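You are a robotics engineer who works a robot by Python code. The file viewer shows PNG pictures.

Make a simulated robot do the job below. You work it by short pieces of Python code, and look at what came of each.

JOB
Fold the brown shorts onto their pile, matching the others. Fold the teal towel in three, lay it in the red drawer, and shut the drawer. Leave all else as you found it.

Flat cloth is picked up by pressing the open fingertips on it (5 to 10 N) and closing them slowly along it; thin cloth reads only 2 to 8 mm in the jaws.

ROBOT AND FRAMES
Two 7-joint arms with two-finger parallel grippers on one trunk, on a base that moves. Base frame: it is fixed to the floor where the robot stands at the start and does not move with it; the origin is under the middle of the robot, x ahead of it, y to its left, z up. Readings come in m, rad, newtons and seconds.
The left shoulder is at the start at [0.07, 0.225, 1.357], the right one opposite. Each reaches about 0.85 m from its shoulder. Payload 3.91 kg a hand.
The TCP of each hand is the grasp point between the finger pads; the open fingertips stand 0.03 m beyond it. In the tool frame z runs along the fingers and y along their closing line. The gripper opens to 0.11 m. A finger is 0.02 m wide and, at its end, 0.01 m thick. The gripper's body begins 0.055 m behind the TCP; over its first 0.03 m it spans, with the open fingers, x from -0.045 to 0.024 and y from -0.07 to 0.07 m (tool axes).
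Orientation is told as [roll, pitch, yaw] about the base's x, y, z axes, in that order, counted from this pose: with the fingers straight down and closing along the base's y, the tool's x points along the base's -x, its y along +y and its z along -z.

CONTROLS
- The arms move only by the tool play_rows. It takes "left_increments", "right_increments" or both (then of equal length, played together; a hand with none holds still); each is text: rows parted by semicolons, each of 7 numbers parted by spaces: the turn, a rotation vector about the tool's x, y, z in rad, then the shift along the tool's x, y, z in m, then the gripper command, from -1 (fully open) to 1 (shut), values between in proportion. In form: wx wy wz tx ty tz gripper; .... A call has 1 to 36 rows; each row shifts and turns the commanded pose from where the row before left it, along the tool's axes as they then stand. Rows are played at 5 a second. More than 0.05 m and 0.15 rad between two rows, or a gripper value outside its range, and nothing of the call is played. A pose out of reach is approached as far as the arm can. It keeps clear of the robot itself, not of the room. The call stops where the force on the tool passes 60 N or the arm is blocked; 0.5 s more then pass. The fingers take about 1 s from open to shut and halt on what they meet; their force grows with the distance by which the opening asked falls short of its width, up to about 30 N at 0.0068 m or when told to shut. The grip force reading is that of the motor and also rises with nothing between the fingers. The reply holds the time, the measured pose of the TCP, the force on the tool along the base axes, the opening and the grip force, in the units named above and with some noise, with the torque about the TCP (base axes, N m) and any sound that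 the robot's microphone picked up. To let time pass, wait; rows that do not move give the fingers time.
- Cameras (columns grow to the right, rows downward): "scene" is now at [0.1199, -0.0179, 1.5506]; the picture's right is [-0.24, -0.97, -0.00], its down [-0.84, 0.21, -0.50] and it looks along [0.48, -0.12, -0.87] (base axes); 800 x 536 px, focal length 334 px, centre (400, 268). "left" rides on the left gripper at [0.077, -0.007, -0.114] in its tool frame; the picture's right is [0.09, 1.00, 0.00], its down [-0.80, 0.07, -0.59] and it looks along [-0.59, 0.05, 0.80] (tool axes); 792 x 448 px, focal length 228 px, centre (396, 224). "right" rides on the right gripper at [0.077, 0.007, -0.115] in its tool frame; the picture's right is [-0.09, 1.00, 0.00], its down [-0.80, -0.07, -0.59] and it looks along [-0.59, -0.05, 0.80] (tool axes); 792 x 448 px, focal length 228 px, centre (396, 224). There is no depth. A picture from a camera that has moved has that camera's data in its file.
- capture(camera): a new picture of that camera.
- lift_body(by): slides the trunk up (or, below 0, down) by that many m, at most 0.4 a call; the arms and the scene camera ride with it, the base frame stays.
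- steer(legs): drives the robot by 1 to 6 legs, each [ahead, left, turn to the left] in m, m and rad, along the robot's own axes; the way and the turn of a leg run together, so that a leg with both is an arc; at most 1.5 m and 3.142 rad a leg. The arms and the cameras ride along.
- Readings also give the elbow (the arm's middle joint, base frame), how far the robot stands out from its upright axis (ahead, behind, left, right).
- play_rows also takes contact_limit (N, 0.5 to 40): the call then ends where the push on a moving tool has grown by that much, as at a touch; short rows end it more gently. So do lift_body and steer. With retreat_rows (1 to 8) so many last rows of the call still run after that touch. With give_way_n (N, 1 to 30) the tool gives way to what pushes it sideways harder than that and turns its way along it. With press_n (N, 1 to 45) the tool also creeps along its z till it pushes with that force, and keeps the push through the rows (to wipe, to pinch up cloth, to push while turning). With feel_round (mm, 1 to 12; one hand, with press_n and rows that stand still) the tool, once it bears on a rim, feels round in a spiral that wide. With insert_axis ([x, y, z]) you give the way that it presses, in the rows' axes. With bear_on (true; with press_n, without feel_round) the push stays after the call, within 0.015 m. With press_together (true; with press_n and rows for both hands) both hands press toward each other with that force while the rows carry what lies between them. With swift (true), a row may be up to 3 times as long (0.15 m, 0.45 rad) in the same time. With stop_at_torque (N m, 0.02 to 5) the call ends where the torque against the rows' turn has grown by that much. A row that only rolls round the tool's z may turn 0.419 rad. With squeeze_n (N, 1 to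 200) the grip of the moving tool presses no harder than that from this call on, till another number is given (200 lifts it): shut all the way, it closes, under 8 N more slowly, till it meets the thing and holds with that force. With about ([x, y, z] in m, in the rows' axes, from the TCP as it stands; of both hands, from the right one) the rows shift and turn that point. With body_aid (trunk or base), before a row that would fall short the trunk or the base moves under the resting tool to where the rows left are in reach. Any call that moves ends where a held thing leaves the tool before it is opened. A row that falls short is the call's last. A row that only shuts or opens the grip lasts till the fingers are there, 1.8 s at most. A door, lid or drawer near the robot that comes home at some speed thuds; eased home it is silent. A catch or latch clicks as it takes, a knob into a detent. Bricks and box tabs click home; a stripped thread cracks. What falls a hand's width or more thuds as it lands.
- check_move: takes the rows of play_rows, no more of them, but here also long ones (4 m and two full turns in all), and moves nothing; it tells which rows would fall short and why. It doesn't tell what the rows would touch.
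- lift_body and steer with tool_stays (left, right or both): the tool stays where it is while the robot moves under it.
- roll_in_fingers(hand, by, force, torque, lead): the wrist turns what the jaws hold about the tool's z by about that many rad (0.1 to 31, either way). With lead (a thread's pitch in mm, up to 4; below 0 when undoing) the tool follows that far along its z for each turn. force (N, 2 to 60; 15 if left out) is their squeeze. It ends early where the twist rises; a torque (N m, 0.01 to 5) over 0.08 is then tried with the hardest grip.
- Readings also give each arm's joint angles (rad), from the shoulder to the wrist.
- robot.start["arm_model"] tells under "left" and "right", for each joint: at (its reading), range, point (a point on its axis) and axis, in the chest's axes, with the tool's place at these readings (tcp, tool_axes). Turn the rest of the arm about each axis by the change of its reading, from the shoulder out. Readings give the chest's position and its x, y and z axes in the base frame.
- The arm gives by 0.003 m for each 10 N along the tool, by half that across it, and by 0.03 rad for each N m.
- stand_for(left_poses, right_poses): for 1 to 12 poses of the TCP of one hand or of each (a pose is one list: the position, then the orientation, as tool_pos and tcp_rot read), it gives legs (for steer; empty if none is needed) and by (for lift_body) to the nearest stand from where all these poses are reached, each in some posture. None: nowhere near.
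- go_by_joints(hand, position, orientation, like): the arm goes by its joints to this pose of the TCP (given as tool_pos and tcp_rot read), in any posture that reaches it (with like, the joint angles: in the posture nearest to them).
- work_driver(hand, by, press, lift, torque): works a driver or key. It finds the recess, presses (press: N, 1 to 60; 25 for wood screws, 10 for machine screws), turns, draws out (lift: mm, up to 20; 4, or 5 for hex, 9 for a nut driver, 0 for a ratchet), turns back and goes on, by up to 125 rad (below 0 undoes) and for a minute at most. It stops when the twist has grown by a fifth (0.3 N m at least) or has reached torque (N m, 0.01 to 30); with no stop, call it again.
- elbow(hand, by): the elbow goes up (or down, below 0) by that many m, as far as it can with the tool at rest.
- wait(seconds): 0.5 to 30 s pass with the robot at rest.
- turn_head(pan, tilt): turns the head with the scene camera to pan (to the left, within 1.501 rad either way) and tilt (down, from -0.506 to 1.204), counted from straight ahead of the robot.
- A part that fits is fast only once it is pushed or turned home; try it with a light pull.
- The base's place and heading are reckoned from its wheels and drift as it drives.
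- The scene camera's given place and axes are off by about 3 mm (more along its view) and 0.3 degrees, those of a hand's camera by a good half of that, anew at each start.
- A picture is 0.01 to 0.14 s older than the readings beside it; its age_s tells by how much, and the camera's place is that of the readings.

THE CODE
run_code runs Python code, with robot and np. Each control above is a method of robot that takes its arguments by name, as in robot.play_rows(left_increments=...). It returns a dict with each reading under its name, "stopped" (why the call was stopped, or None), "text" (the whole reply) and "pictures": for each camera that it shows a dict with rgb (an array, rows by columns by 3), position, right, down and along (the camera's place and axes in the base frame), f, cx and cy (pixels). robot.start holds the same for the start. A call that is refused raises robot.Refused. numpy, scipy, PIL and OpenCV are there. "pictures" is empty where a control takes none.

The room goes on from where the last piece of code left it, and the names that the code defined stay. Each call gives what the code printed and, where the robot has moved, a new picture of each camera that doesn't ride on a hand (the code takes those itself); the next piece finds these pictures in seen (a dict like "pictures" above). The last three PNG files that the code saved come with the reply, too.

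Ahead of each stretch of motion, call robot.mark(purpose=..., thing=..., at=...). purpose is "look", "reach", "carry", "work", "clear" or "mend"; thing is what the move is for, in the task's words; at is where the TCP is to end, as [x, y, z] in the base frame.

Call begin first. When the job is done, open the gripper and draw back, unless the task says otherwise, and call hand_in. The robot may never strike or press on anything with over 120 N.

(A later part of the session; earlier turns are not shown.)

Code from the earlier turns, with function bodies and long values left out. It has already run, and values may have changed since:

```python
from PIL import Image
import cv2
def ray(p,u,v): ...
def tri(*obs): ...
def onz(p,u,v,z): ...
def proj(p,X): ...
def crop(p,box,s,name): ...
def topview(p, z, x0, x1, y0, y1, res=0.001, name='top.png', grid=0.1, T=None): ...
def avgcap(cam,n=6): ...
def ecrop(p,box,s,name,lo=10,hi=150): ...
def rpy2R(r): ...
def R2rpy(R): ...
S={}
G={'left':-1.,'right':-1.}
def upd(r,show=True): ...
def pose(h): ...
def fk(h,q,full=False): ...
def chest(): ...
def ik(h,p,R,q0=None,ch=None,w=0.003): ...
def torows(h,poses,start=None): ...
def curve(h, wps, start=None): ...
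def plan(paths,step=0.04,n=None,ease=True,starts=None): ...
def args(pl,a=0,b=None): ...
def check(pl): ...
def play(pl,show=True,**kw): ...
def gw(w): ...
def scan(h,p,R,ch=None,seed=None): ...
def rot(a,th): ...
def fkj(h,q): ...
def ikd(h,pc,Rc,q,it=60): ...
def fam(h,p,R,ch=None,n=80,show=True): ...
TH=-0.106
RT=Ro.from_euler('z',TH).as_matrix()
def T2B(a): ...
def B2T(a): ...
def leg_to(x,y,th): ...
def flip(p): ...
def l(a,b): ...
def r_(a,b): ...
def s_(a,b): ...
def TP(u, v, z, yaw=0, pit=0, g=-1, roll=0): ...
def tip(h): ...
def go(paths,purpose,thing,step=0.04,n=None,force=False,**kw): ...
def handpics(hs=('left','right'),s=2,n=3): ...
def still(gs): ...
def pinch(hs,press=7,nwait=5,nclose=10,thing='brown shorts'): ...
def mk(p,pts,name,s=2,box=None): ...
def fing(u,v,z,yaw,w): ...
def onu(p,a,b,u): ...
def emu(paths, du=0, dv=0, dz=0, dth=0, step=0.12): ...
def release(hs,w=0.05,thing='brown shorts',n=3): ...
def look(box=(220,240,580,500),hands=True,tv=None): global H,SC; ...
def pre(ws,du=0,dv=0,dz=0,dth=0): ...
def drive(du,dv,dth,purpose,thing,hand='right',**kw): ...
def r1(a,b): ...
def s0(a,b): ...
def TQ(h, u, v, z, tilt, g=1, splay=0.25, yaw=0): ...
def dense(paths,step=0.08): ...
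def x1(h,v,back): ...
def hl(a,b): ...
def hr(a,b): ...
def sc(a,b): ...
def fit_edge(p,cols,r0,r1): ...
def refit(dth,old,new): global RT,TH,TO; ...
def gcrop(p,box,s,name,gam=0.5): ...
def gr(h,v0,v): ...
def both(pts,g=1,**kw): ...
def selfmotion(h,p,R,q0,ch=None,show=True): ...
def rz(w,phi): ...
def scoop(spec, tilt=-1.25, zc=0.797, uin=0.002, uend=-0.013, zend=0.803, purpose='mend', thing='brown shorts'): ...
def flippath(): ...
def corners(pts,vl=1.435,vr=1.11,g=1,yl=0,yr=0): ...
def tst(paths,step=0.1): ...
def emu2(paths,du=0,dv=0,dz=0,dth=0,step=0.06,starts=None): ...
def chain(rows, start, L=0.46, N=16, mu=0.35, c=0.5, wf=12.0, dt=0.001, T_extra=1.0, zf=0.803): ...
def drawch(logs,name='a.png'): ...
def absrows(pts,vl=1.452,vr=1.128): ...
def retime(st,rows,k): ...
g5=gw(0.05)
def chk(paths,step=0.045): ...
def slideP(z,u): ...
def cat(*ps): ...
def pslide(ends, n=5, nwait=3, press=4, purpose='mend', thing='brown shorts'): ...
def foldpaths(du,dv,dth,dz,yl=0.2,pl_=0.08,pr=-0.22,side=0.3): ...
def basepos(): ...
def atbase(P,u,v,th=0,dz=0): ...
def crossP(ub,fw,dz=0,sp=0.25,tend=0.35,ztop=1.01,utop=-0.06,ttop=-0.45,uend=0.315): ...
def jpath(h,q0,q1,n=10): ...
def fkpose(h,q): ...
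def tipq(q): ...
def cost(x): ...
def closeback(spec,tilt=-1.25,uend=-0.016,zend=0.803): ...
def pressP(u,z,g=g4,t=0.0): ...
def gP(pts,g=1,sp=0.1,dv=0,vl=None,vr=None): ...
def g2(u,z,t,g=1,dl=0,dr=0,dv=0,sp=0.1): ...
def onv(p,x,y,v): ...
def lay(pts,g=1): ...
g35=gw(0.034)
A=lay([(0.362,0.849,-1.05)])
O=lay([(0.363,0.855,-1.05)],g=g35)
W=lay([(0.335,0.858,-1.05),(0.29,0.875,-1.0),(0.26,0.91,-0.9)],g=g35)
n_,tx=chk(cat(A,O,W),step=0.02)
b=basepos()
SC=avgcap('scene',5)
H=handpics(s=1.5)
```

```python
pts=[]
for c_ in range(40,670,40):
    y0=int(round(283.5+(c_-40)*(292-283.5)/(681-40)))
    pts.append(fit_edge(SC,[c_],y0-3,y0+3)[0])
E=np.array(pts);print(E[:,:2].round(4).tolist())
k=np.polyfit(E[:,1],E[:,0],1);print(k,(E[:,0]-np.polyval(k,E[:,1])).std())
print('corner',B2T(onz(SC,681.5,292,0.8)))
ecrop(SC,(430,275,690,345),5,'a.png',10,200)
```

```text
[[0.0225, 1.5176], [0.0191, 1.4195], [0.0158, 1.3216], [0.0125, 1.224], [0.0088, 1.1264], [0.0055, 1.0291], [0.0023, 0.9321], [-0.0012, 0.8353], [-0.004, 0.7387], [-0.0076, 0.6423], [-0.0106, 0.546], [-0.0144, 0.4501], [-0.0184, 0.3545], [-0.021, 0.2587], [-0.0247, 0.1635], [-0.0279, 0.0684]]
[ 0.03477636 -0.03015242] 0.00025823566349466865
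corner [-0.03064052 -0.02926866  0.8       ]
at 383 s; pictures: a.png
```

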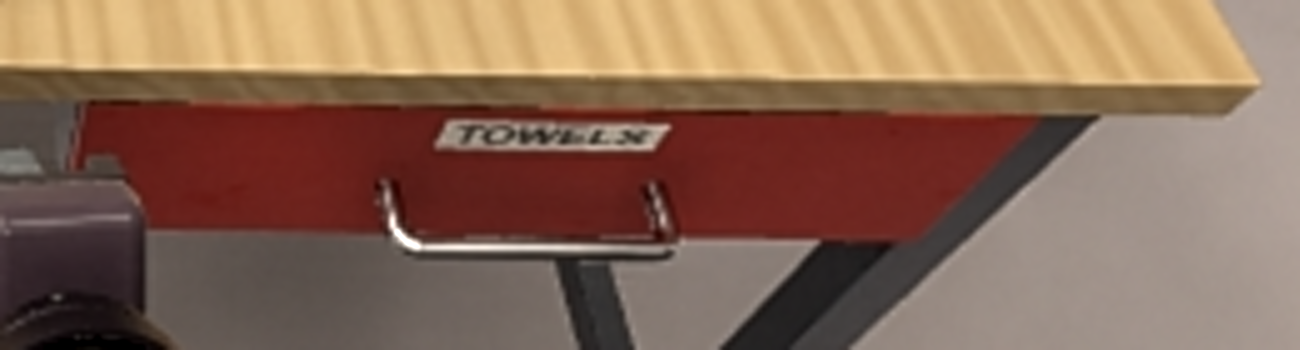

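```python
refit(-np.arctan(k[0]),(np.polyval(k,-0.029),-0.029),(0,0));print(TH,basepos())
def onuu(p,x,y,u):
    a=B2T(onz(p,x,y,0.0));o=B2T(np.array(p['position']));d=a-o;return o+d*(u-o[0])/d[0]
for u_ in (0.0,0.01):
    print(u_,'posts',onuu(SC,507,311.4,u_).round(3),onuu(SC,560.4,312,u_).round(3),'bottom right',onuu(SC,430+917/5,275+239/5,u_).round(3),'hand: top-left',onuu(H['right'],573/1.5,581/1.5,u_).round(3),'bottom-left',onuu(H['right'],478/1.5,592/1.5,u_).round(3))
for z_ in (0.695,0.705): print('bar',B2T(onz(SC,513,324.4,z_)).round(3),B2T(onz(SC,564,324.8,z_)).round(3))
topview(SC,0.803,-0.05,0.70,0.20,0.95,0.0007,'a.png',0.05,T=T2B)
```

```text
-0.16126234654166208 (np.float64(-0.5854282520828737), np.float64(0.6641548366950774), np.float64(0.01926234654166209))
0.0 posts [0.    0.391 0.7  ] [0.    0.251 0.701] bottom right [0.    0.086 0.648] hand: top-left [0.    0.553 0.768] bottom-left [0.    0.554 0.644]
0.01 posts [0.01  0.385 0.684] [0.01  0.242 0.684] bottom right [0.01  0.073 0.63 ] hand: top-left [0.01  0.554 0.76 ] bottom-left [0.01  0.555 0.63 ]
bar [-0.036  0.38   0.695] [-0.034  0.249  0.695]
bar [-0.041  0.384  0.705] [-0.04   0.254  0.705]
at 383 s; pictures: a.png
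```

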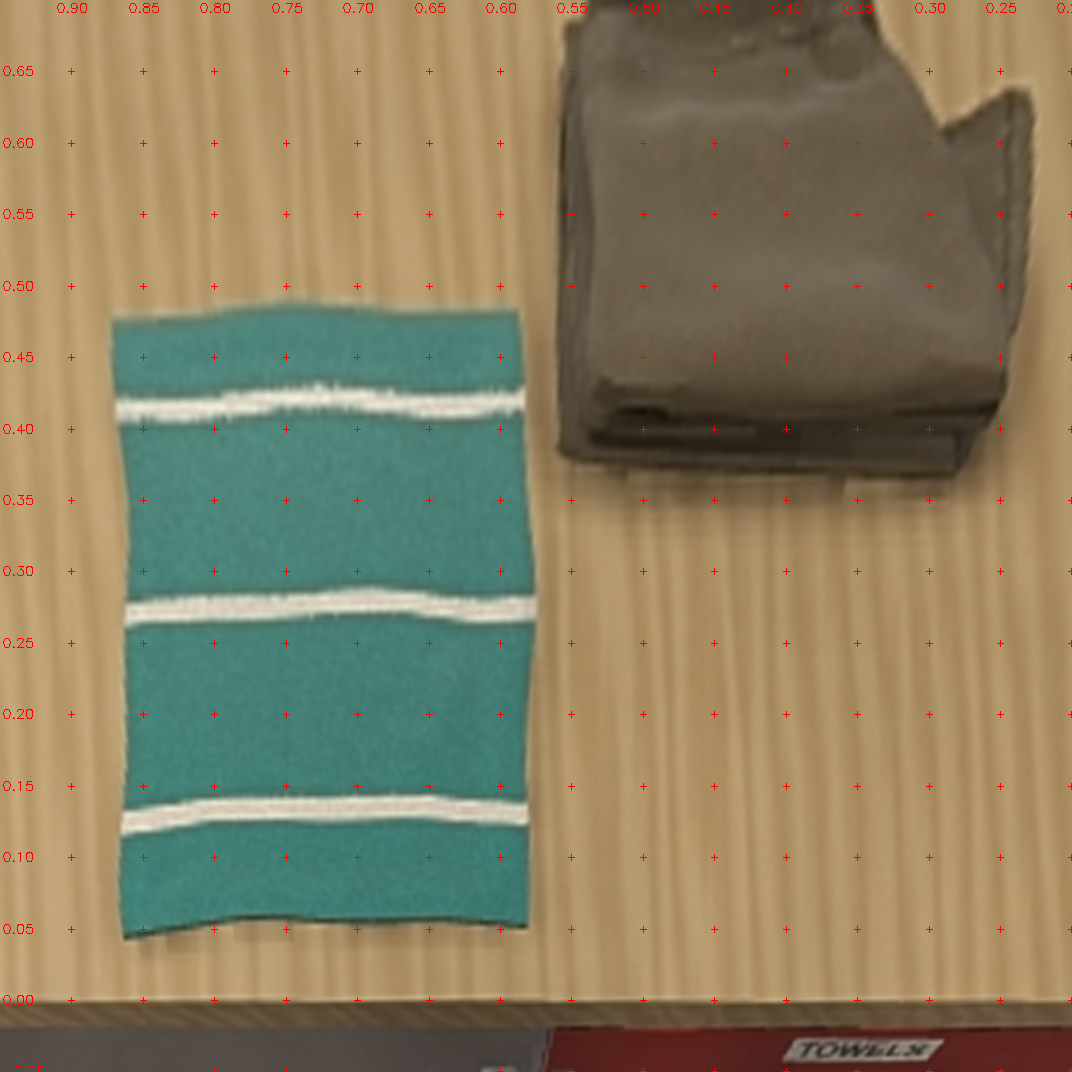

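```python
def HP(u,g,t=-1.35,v=0.32,z=0.70): 
    # pose with the bar (at u, z) 0.02 behind the fingertips
    return TQ('right',u+0.02*np.sin(-t),v,z-0.02*np.cos(t),t,g,splay=0.0)
A={'right':[HP(-0.14,g5,-1.2,0.40,0.77),HP(-0.10,g5)]}
B={'right':[HP(-0.038,g5),HP(-0.2,1),HP(-0.36,1)]}
n_,tx=chk(cat(A,B));print(tx)
if 'every row' in tx:
    r=go(A,'reach','red drawer',step=0.04)
    H=handpics(['right'],s=1.5);SC=avgcap('scene',3)
    ecrop(SC,(430,275,690,385),5,'a.png',10,200)
```

```text
every row is in reach
CHECK 12 rows: every row is in reach
t 386.8 stopped None
  left [0.4546, 0.3577, 0.9293] [0.902, 0.005, -1.66] F [-1.2, 0.3, 0.1] w 0.0342 gf 0.0 q [1.384, 0.771, -2.489, 2.311, 1.148, -1.368, -0.48] elb [0.373, 0.649, 1.2]
  right [0.4449, -0.1461, 0.7022] [-1.351, -0.004, 1.414] F [0.2, 0.3, -0.3] w 0.0505 gf 0.2 q [-0.185, 0.532, -0.515, 1.147, 0.539, 0.335, -0.82] elb [0.012, -0.101, 0.994]
  ["right joints allow a turn about the tool's z of: [5.236, -2.793]"]
at 387 s; pictures: scene, right.png, a.png
```

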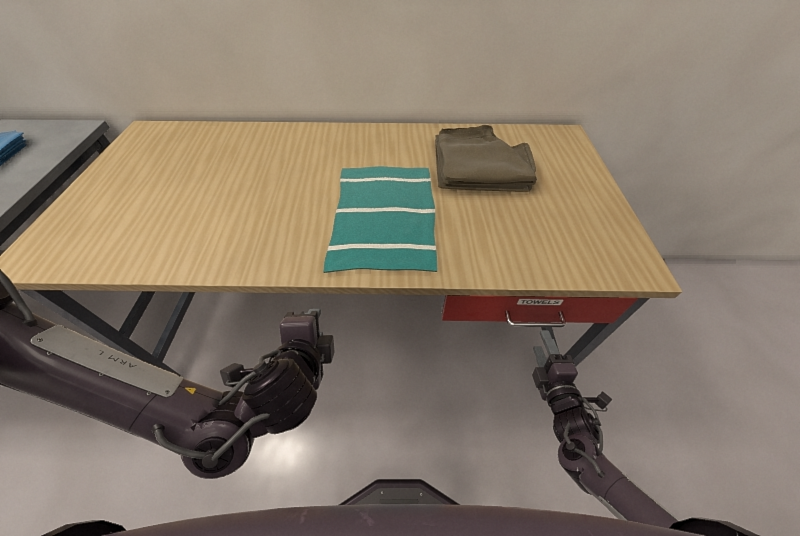

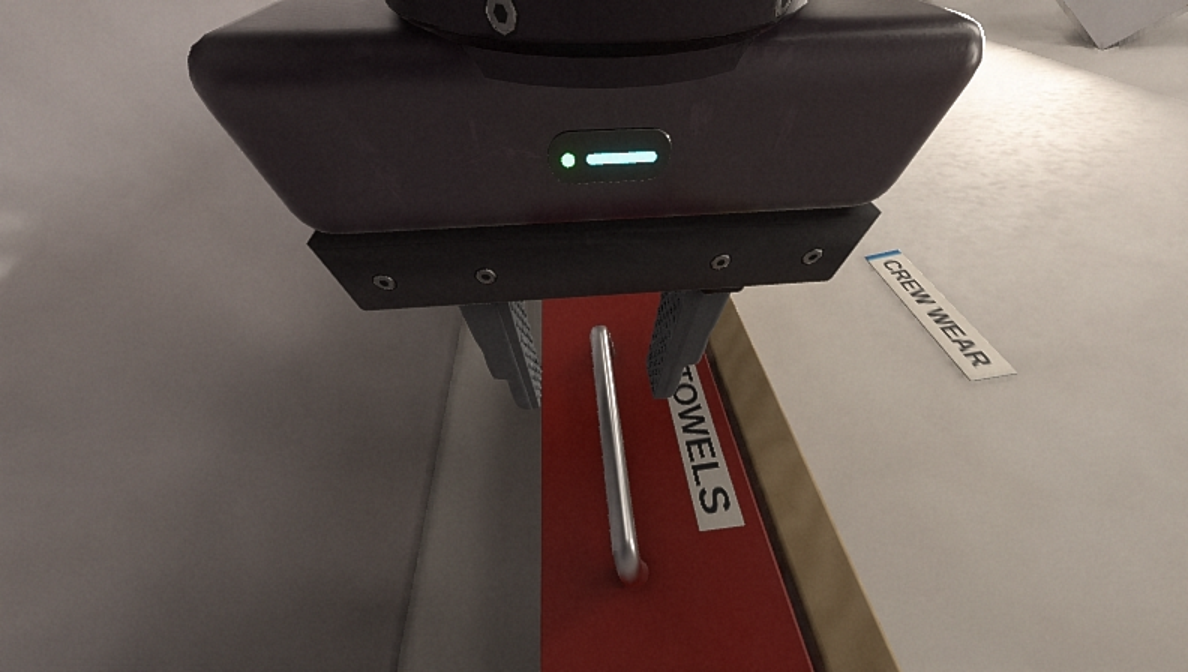

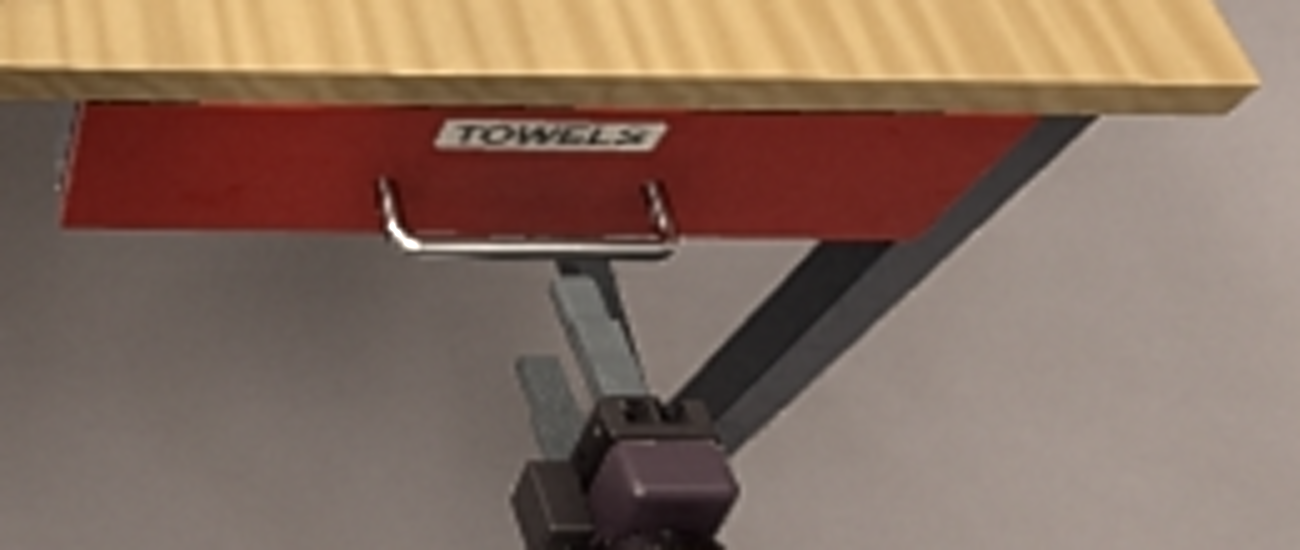

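```python
def ray_uz(p,x,y):
    o=B2T(np.array(p['position']));a=B2T(onz(p,x,y,0.0 if p is SC else 0.0));return o,a-o
def raydir(p,x,y):
    d=np.array(p['along'])+np.array(p['right'])*(x-p['cx'])/p['f']+np.array(p['down'])*(y-p['cy'])/p['f'];return B2T(np.array(p['position'])),RT.T@d
def inter_uz(r1,r2):
    (o1,d1),(o2,d2)=r1,r2;A_=np.array([[d1[0],-d2[0]],[d1[2],-d2[2]]]);t=np.linalg.solve(A_,[o2[0]-o1[0],o2[2]-o1[2]]);return o1+t[0]*d1,o2+t[1]*d2
bar=inter_uz(raydir(H['right'],613.5/1.5,450/1.5),raydir(SC,540,324.6));print(bar)
print('face bottom',inter_uz(raydir(H['right'],541/1.5,500/1.5),raydir(SC,520,275+232/5)))
ub,zb=bar[0][0],bar[0][2]
if abs(ub+0.038)<0.01 and abs(zb-0.70)<0.012:
    r=go({'right':[HP(ub,g5,z=zb)]},'reach','red drawer',step=0.02,show=False)
    r=upd(robot.play_rows(right_increments=still([1,1]),squeeze_n=200));G['right']=1.
    H=handpics(['right'],s=1.5)
```

```text
(array([-0.03545381,  0.30425364,  0.69560401]), array([-0.03545381,  0.31054614,  0.69560401]))
face bottom (array([0.00471471, 0.29330038, 0.63949126]), array([0.00471471, 0.33785132, 0.63949126]))
CHECK 6 rows: every row is in reach
t 390.2 stopped None
  left [0.4547, 0.3579, 0.9293] [0.901, 0.005, -1.66] F [-1.2, 0.2, 0.2] w 0.0342 gf 0.1 q [1.386, 0.771, -2.491, 2.313, 1.15, -1.368, -0.48] elb [0.373, 0.648, 1.2]
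  right [0.5081, -0.156, 0.6965] [-1.347, 0.004, 1.405] F [-2.0, 1.3, -0.2] w 0.0119 gf 30.3 q [0.017, 0.456, -0.529, 0.946, 0.457, 0.344, -0.838] elb [0.068, -0.088, 0.983]
  ["right joints allow a turn about the tool's z of: [6.283, -3.316]"]
at 390 s; pictures: scene, right.png
```

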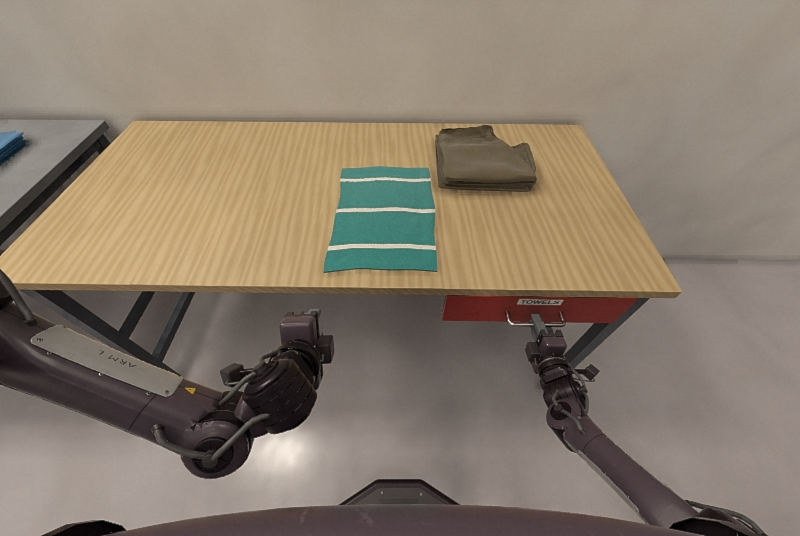

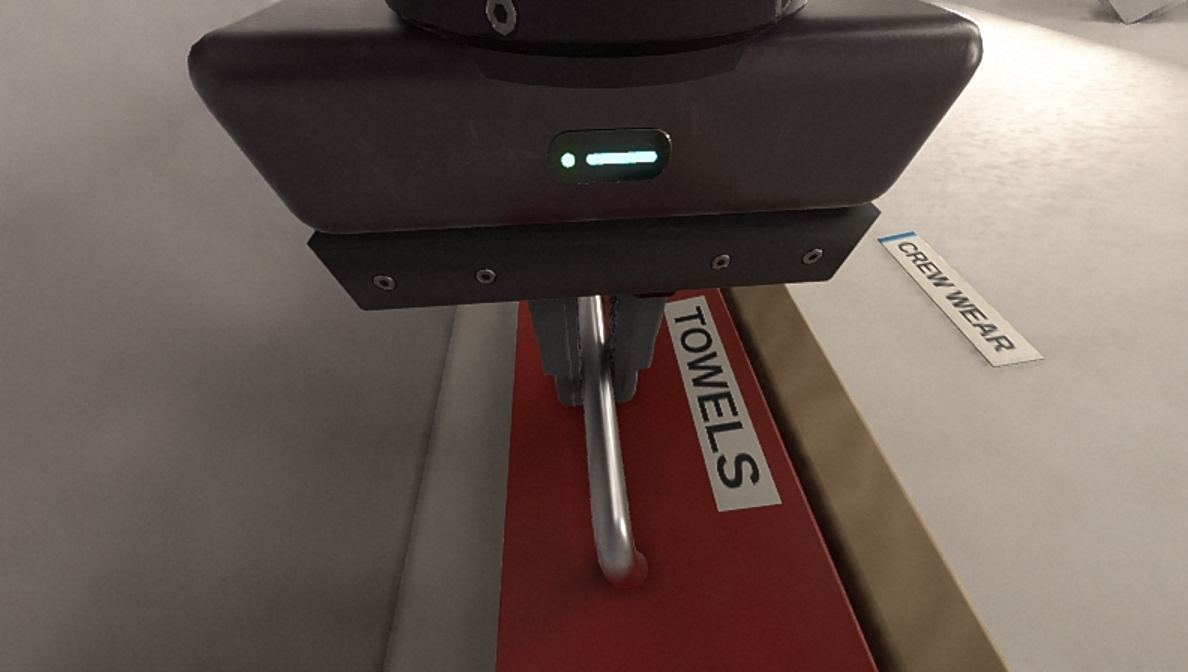

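```python
def shiftP(h,du_,dv_=0,dz_=0,g=None):
    p,R=pose(h);return (p+RT@np.array([du_,dv_,dz_]),R,G[h] if g is None else g)
r=go({'right':[shiftP('right',-0.20)]},'work','red drawer',step=0.02,give_way_n=8)
SC=avgcap('scene',4);H=handpics(['right'],s=1.5)
ecrop(SC,(420,275,720,455),4,'a.png',10,200);print(tip('right'))
```

```text
CHECK 12 rows: every row is in reach
t 393.0 stopped None
  left [0.4549, 0.3575, 0.9292] [0.901, 0.005, -1.66] F [-0.9, 0.4, 0.4] w 0.0342 gf 0.0 q [1.384, 0.771, -2.489, 2.311, 1.148, -1.368, -0.48] elb [0.373, 0.649, 1.2]
  right [0.3138, -0.1238, 0.6965] [-1.346, 0.002, 1.403] F [8.1, 0.8, -0.3] w 0.0116 gf 30.1 q [-0.517, 0.56, -0.489, 1.306, 0.726, 0.44, -0.805] elb [-0.069, -0.097, 1.023]
  ["right joints allow a turn about the tool's z of: [4.887, -2.618]"]
[-0.21305158  0.32028625  0.68981278]
at 393 s; pictures: scene, right.png, a.png
```

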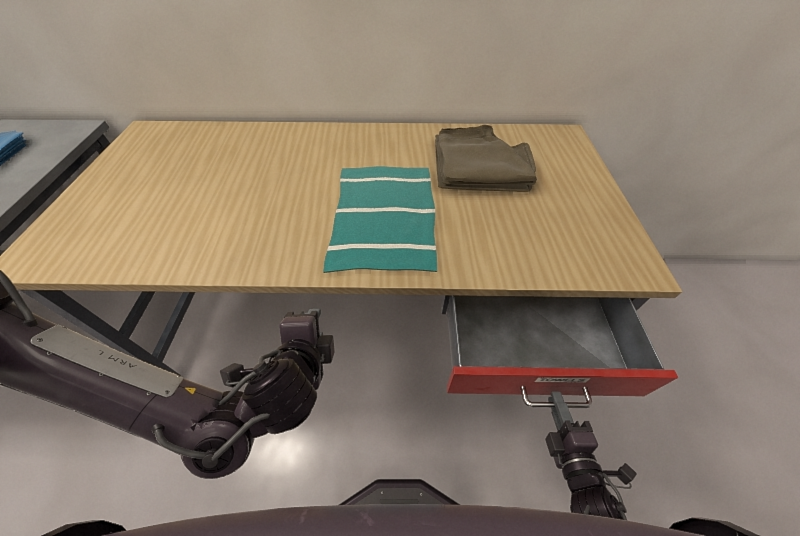

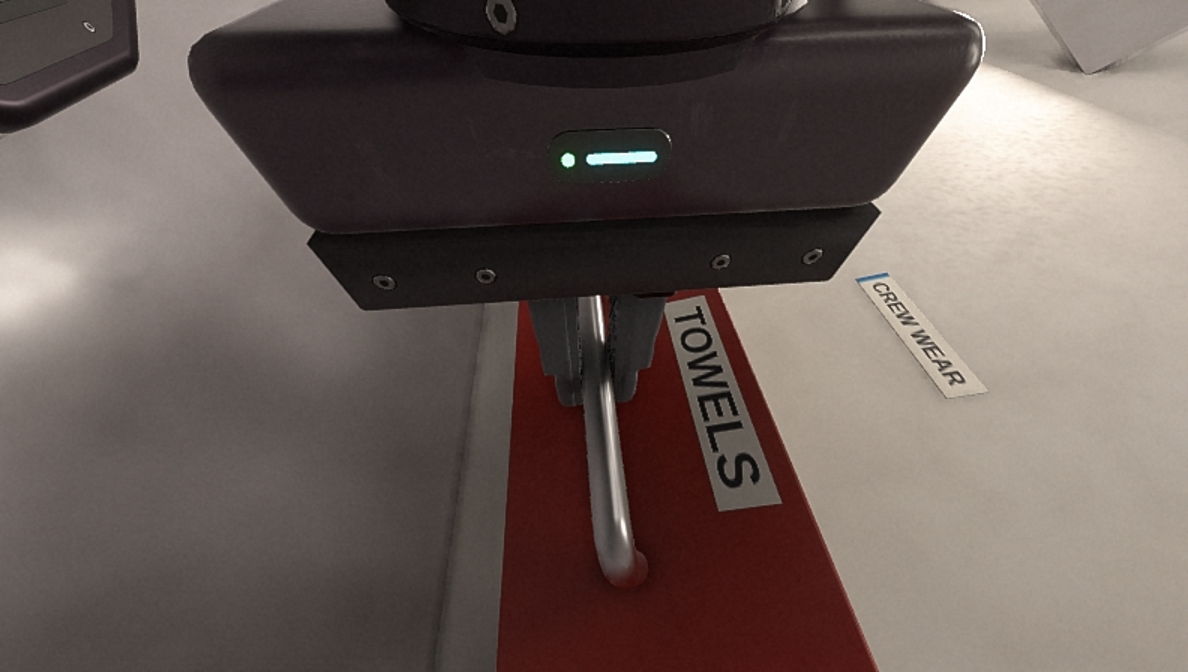

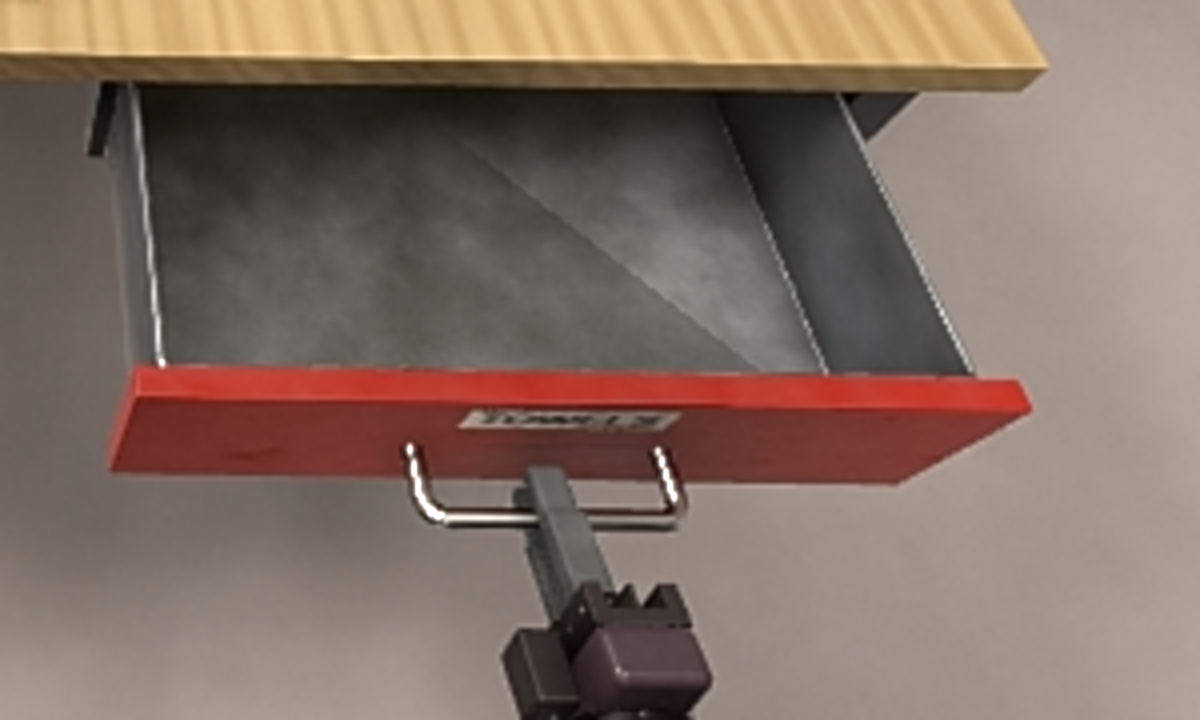

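```python
r=go({'right':[shiftP('right',-0.135)]},'work','red drawer',step=0.02,contact_limit=10)
SC=avgcap('scene',4)
ecrop(SC,(420,275,760,515),4,'a.png',10,200);print(tip('right'),r['text'][-300:] if r else None)
```

```text
CHECK 9 rows: every row is in reach
t 398.8 stopped None
  left [0.4544, 0.3578, 0.9292] [0.901, 0.005, -1.66] F [-0.9, 0.4, 0.4] w 0.0342 gf 0.1 q [1.381, 0.775, -2.484, 2.311, 1.145, -1.368, -0.482] elb [0.3719, 0.649, 1.199]
  right [0.1806, -0.1017, 0.6966] [-1.351, 0.0, 1.405] F [7.8, 2.2, -1.2] w 0.0116 gf 30.7 q [-0.77, 0.503, -0.459, 1.283, 0.902, 0.661, -0.735] elb [-0.127, -0.073, 1.052]
  ["right joints allow a turn about the tool's z of: [5.061, -2.618]"]
[-0.34803835  0.32078406  0.69005907] 61, -2.618]
trunk travel left (down, up): [-0.752, 0.188]
robot x, y, heading: [0.0302, 0.2707, -0.142]
stands out: [0.45, 0.26, 0.5, 0.45]
chest position: [0.0303, 0.2686, 1.2565]
chest axes: [[0.9894, -0.1452, -0.0022], [0.1452, 0.9894, 0.0002], [0.0022, -0.0005, 1.0]]
head pan, tilt: [0.0, 0.901]
at 399 s; pictures: scene, a.png
```

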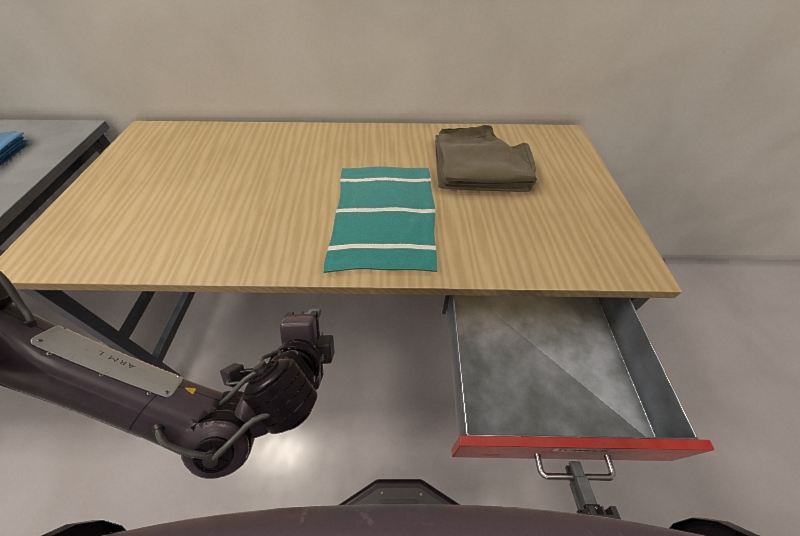

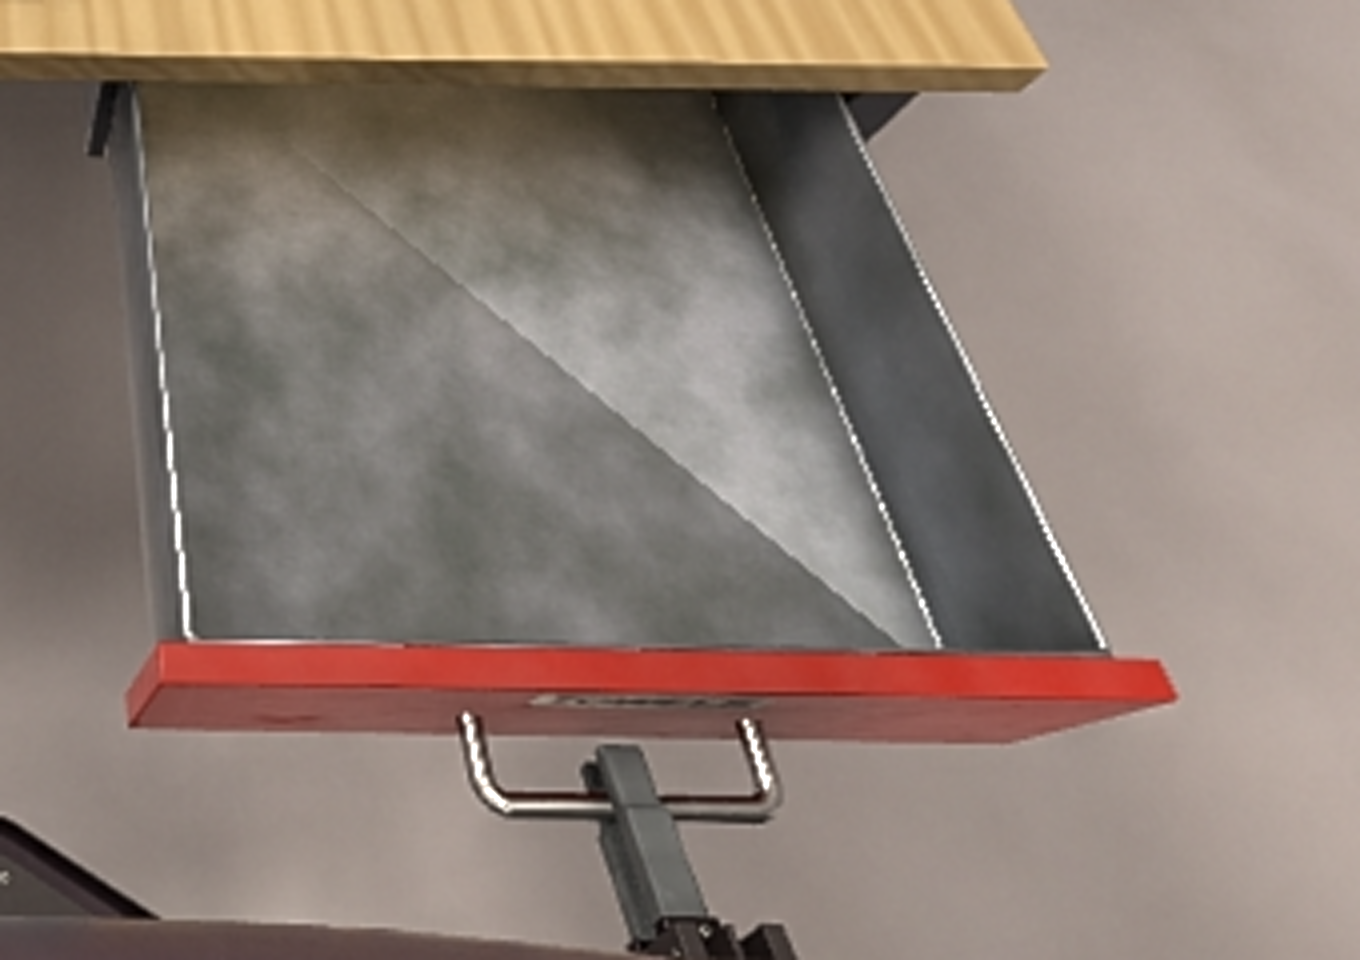

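```python
c4=lambda x,y:(420+x/4,275+y/4)
for z_ in (0.745,0.755,0.765):
    print(z_,'L wall',B2T(onz(SC,*c4(186,630),z_)).round(3),B2T(onz(SC,*c4(137,100),z_)).round(3),'R wall',B2T(onz(SC,*c4(1103,645),z_)).round(3),B2T(onz(SC,*c4(842,100),z_)).round(3))
for z_ in (0.645,0.655,0.665): print(z_,'R floor',B2T(onz(SC,*c4(938,643),z_)).round(3),B2T(onz(SC,*c4(716,105),z_)).round(3))
print('front top',[B2T(onz(SC,*c4(x,y),0.768)).round(3) for x,y in [(161,645),(160,685),(1160,661),(1178,697)]])
TL,TR=0.846,0.603
def tw(pts,g=1,sp=0.0): return {'left':[TQ('left',u,TL,z,t,g,splay=sp) for u,z,t in pts],'right':[TQ('right',u,TR,z,t,g,splay=sp) for u,z,t in pts]}
p_,R_=pose('right')
out={'right':[shiftP('right',-0.04,0,0.005,g5),TQ('right',-0.36,0.36,0.80,-0.9,g5,splay=0.0)],'left':[TQ('left',-0.16,0.80,0.90,-0.8,g5,splay=0.0),TQ('left',-0.17,0.79,0.89,-0.5,g5,splay=0.0)]}
for dz in (0,0.06,0.1):
  for ub in (-0.33,-0.36):
    A=atbase(tw([(0.058,0.86,0)],g5),ub,0.735,0,dz)
    B=atbase(tw([(0.058,0.803,0),(0.10,0.875,0)]),ub,0.735,0,dz)
    C_=atbase(tw([(0.29,0.817,0.1),(0.36,0.815,0.0),(0.43,0.86,0),(0.47,0.803,0),(0.42,0.88,-0.1),(0.30,0.90,-0.4),(0.235,0.825,-0.7),(0.16,0.83,-0.7)]),-0.175,0.735,0,dz)
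    print(dz,ub,chk(cat(out,A,B,C_))[1][:330])
```

```text
0.745 L wall [-0.305  0.536  0.745] [0.004 0.534 0.745] R wall [-0.304  0.089  0.745] [0.011 0.086 0.745]
0.755 L wall [-0.307  0.538  0.755] [-0.002  0.536  0.755] R wall [-0.306  0.097  0.755] [0.005 0.094 0.755]
0.765 L wall [-0.309  0.54   0.765] [-0.009  0.538  0.765] R wall [-0.309  0.105  0.765] [-0.002  0.103  0.765]
0.645 R floor [-0.283  0.1    0.645] [0.071 0.098 0.645]
0.655 R floor [-0.285  0.107  0.655] [0.065 0.105 0.655]
0.665 R floor [-0.287  0.113  0.665] [0.058 0.112 0.665]
front top [array([-0.316,  0.553,  0.768]), array([-0.333,  0.555,  0.768]), array([-0.316,  0.084,  0.768]), array([-0.331,  0.084,  0.768])]
0 -0.33 right hand would fall short: row 13 (row 13: the arm would meet the robot's body; short by 0.008 m and 0.035 rad; another posture of the arm reaches the last pose; with body_aid the robot looks for a place from which the rows are in reach)
0 -0.36 every row is in reach
0.06 -0.33 every row is in reach
0.06 -0.36 every row is in reach
0.1 -0.33 left hand would fall short: row 25 (row 25: joint 4 at its end (1 is at the shoulder); short by 0.009 m and 0.0 rad; another posture of the arm reaches the last pose; with body_aid the robot looks for a place from which the rows are in reach)
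right hand would fall short: row 25 (row 25: the arm is stretched; short by 0.007 m and
0.1 -0.36 left hand would fall short: row 13 (row 13: the arm is stretched; short by 0.013 m and 0.0 rad; another posture of the arm reaches the last pose; with body_aid the robot looks for a place from which the rows are in reach)
right hand would fall short: row 13 (row 13: the arm is stretched; short by 0.012 m and 0.0 rad; another pos
at 399 s; pictures: scene
```

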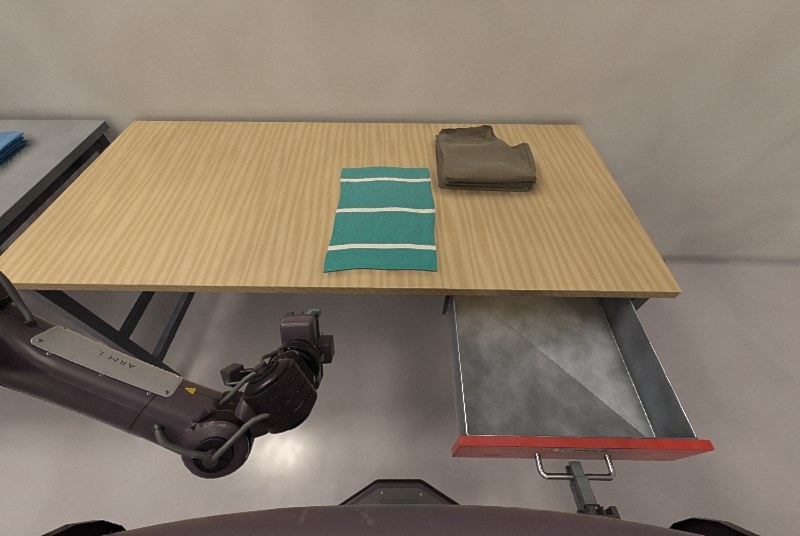

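```python
release(['right'],0.05,thing='red drawer',n=2)
out={'right':[shiftP('right',-0.05,0,0.005,g5),TQ('right',-0.385,0.37,0.82,-0.9,g5,splay=0.0)],'left':[TQ('left',-0.16,0.80,0.905,-0.8,g5,splay=0.0),TQ('left',-0.165,0.79,0.89,-0.5,g5,splay=0.0)]}
A=atbase(tw([(0.058,0.86,0)],g5),-0.36,0.735)
B=atbase(tw([(0.058,0.803,0),(0.10,0.875,0)]),-0.36,0.735)
n_,tx=chk(cat(out,A,B));print(tx)
if 'every row' in tx:
    r=go(cat(out,A),'reach','teal towel',step=0.042)
    if r and not r['stopped']:
        b=basepos();r=drive(-0.36-b[0],0.735-b[1],-b[2],'reach','teal towel')
        SC=avgcap('scene',4);H=handpics(s=1.5)
        topview(SC,0.803,-0.05,0.55,0.45,1.0,0.0006,'a.png',0.05,T=T2B);print(tip('left'),tip('right'))
```

```text
[('right', 0.0496)] None
right hand would fall short: row 11 (row 11: joint 4 at its end (1 is at the shoulder); short by 0.042 m and 0.087 rad; another posture of the arm reaches the last pose; with body_aid the robot looks for a place from which the rows are in reach)
at 400 s; pictures: scene
```

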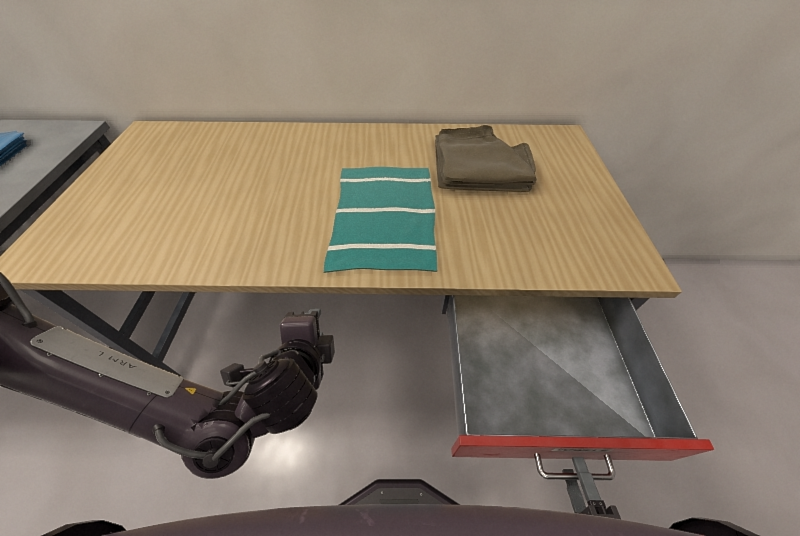

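```python
good=None
for w1,w2 in [((-0.375,0.33,0.81,-1.15),(-0.24,0.42,0.85,-0.7)),((-0.375,0.32,0.81,-1.2),(-0.20,0.45,0.86,-0.8)),((-0.375,0.32,0.81,-1.0),(-0.25,0.38,0.85,-0.4)),((-0.375,0.30,0.81,-1.2),(-0.2,0.36,0.85,-0.6))]:
    out={'right':[shiftP('right',-0.045,0,0.005,g5),TQ('right',*w1,g5,splay=0.0),TQ('right',*w2,g5,splay=0.0)],
         'left':[TQ('left',-0.155,0.80,0.908,-0.85,g5,splay=0.0),TQ('left',-0.16,0.80,0.90,-0.7,g5,splay=0.0),TQ('left',-0.165,0.79,0.885,-0.45,g5,splay=0.0)]}
    n_,tx=chk(cat(out,A,B));n2,tx2=chk(cat(out,A),step=0.042);print(w1,w2,tx[:200],'|',tx2[:100])
    if 'every row' in tx and 'every row' in tx2 and good is None: good=out
```

```text
(-0.375, 0.33, 0.81, -1.15) (-0.24, 0.42, 0.85, -0.7) every row is in reach | every row is in reach
(-0.375, 0.32, 0.81, -1.2) (-0.2, 0.45, 0.86, -0.8) every row is in reach | every row is in reach
(-0.375, 0.32, 0.81, -1.0) (-0.25, 0.38, 0.85, -0.4) right hand would fall short: row 15, 16, 17, 18 (row 15: joint 1, 2 at its end (1 is at the shoulder); short by 0.03 m and 0.052 rad; another posture of the arm reaches the last pose; with body_aid th | right hand would fall short: row 15, 16, 17 (row 15: joint 1, 2 at its end (1 is at the shoulder); s
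(-0.375, 0.3, 0.81, -1.2) (-0.2, 0.36, 0.85, -0.6) every row is in reach | every row is in reach
at 400 s; pictures: scene
```

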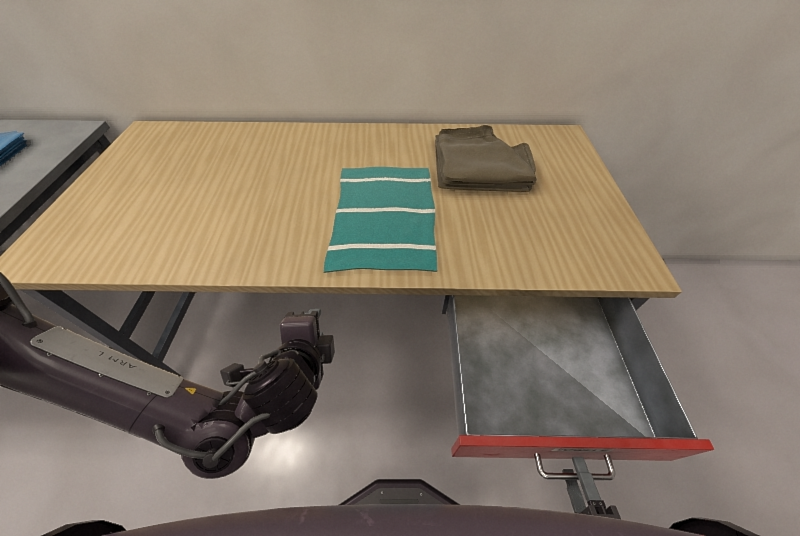

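```python
r=go(cat(good,A),'reach','teal towel',step=0.042)
if r and not r['stopped']:
    b=basepos();r=drive(-0.36-b[0],0.735-b[1],-b[2],'reach','teal towel')
    SC=avgcap('scene',4);H=handpics(s=1.5)
    topview(SC,0.803,-0.05,0.55,0.45,1.0,0.0006,'a.png',0.05,T=T2B);print(tip('left'),tip('right'))
```

```text
CHECK 17 rows: every row is in reach
t 406.0 stopped None
  left [0.4603, 0.3223, 0.8905] [0.0, 0.0, -1.712] F [-1.2, 0.5, 0.7] w 0.0502 gf 0.0 q [0.003, -0.056, -0.251, 1.962, -0.133, -1.979, -1.194] elb [0.1469, 0.457, 0.957]
  right [0.4232, 0.0809, 0.8889] [-0.002, 0.005, 1.426] F [-1.1, -1.9, -1.4] w 0.0496 gf 0.0 q [1.3, 0.651, -1.58, 1.838, -1.461, -0.26, 1.171] elb [0.279, -0.163, 1.189]
  ["left joints allow a turn about the tool's z of: [0.698, -0.524]", "right joints allow a turn about the tool's z of: [1.745, -4.363]"]
t 408.6 stopped None
  left [0.6911, 0.3439, 0.8901] [0.0, 0.0, -1.733] F [-1.5, 0.4, 0.2] w 0.0502 gf 0.2 q [0.003, -0.056, -0.253, 1.962, -0.133, -1.979, -1.192] elb [0.38, 0.486, 0.957]
  right [0.6487, 0.104, 0.889] [-0.002, 0.005, 1.405] F [0.4, -1.2, -0.2] w 0.0496 gf 0.0 q [1.3, 0.651, -1.58, 1.838, -1.461, -0.26, 1.173] elb [0.5, -0.137, 1.189]
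base [-0.364  0.729  0.   ] -0.006
[0.0550127  0.84270339 0.8601    ] [0.05174152 0.59895781 0.85900043]
at 409 s; pictures: scene, left.png, right.png, a.png
```

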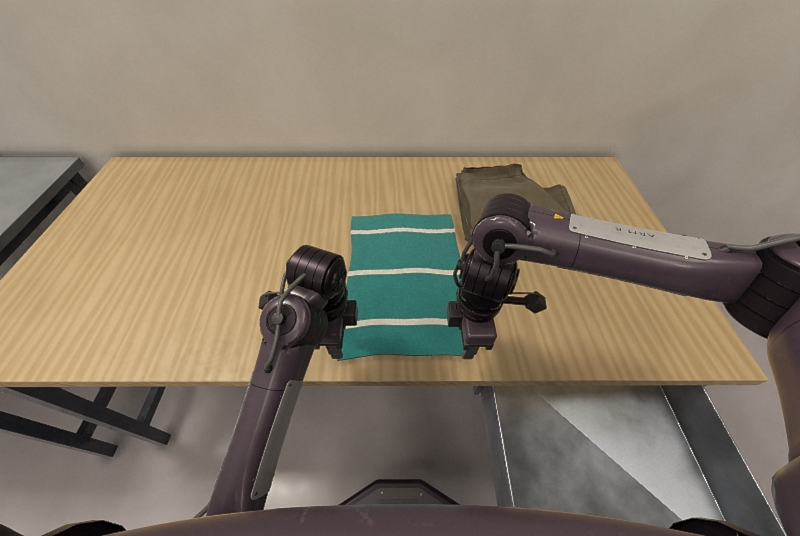

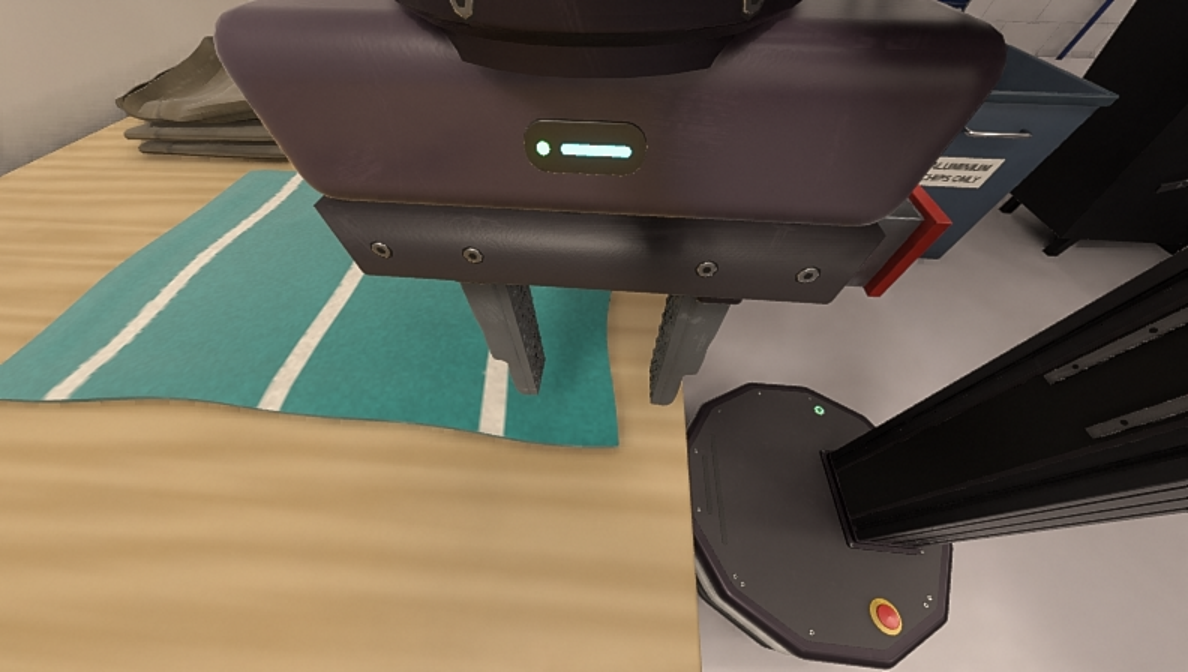

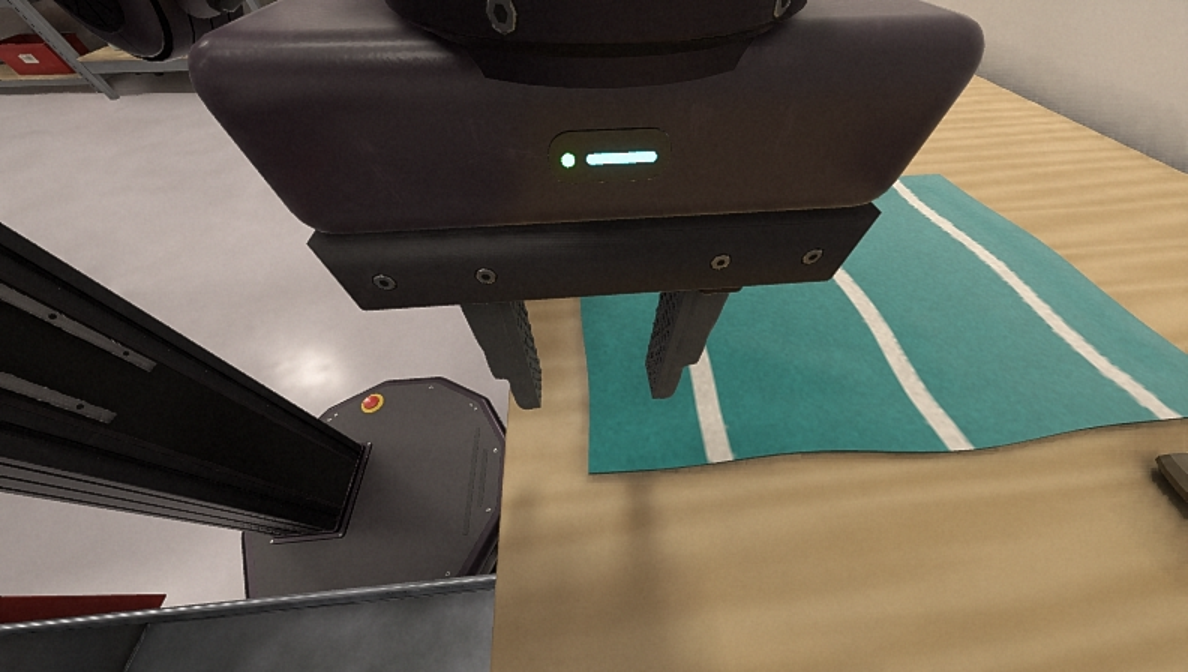

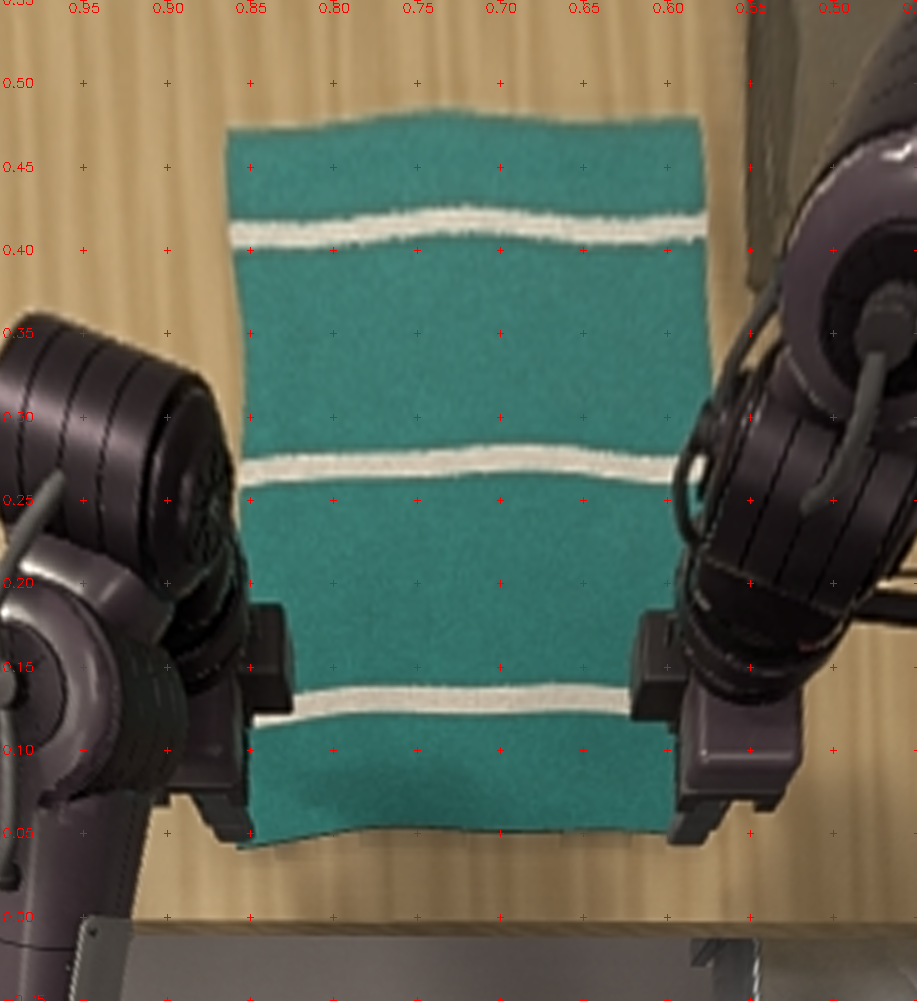

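```python
print('L',[B2T(onz(H['left'],x/1.5,y/1.5,0.804)).round(4) for x,y in [(619,446),(613,400),(607,350)]])
print('R',[B2T(onz(H['right'],x/1.5,y/1.5,0.804)).round(4) for x,y in [(589,473),(589,420),(586,360)]])
print('table edge',B2T(onz(H['left'],690/1.5,480/1.5,0.8)).round(4),B2T(onz(H['right'],503/1.5,480/1.5,0.8)).round(4))
print('mast foot',[B2T(onz(H['right'],x/1.5,y/1.5,0.2)).round(3) for x,y in [(368,446),(340,534),(272,540)]],basepos())
print('bin',B2T(onz(H['left'],940/1.5,259/1.5,0.0)).round(3),'cabinet',B2T(onz(H['left'],1050/1.5,255/1.5,0.0)).round(3))
ecrop(H['left'],(65,15,215,115),8,'a.png',10,170)
```

```text
L [array([0.0387, 0.8513, 0.804 ]), array([0.0438, 0.822 , 0.804 ]), array([0.0501, 0.7838, 0.804 ])]
R [array([0.0469, 0.5753, 0.804 ]), array([0.0495, 0.6064, 0.804 ]), array([0.051, 0.65 , 0.804])]
table edge [-0.0024  0.8658  0.8   ] [-0.0019  0.577   0.8   ]
mast foot [array([-0.46 ,  0.838,  0.2  ]), array([-0.463,  0.657,  0.2  ]), array([-0.596,  0.659,  0.2  ])] (np.float64(-0.36382865037770257), np.float64(0.7287742341242512), np.float64(-0.005737653458337932))
bin [-1.366 -0.371  0.   ] cabinet [-1.866 -0.442  0.   ]
at 409 s; pictures: a.png
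```

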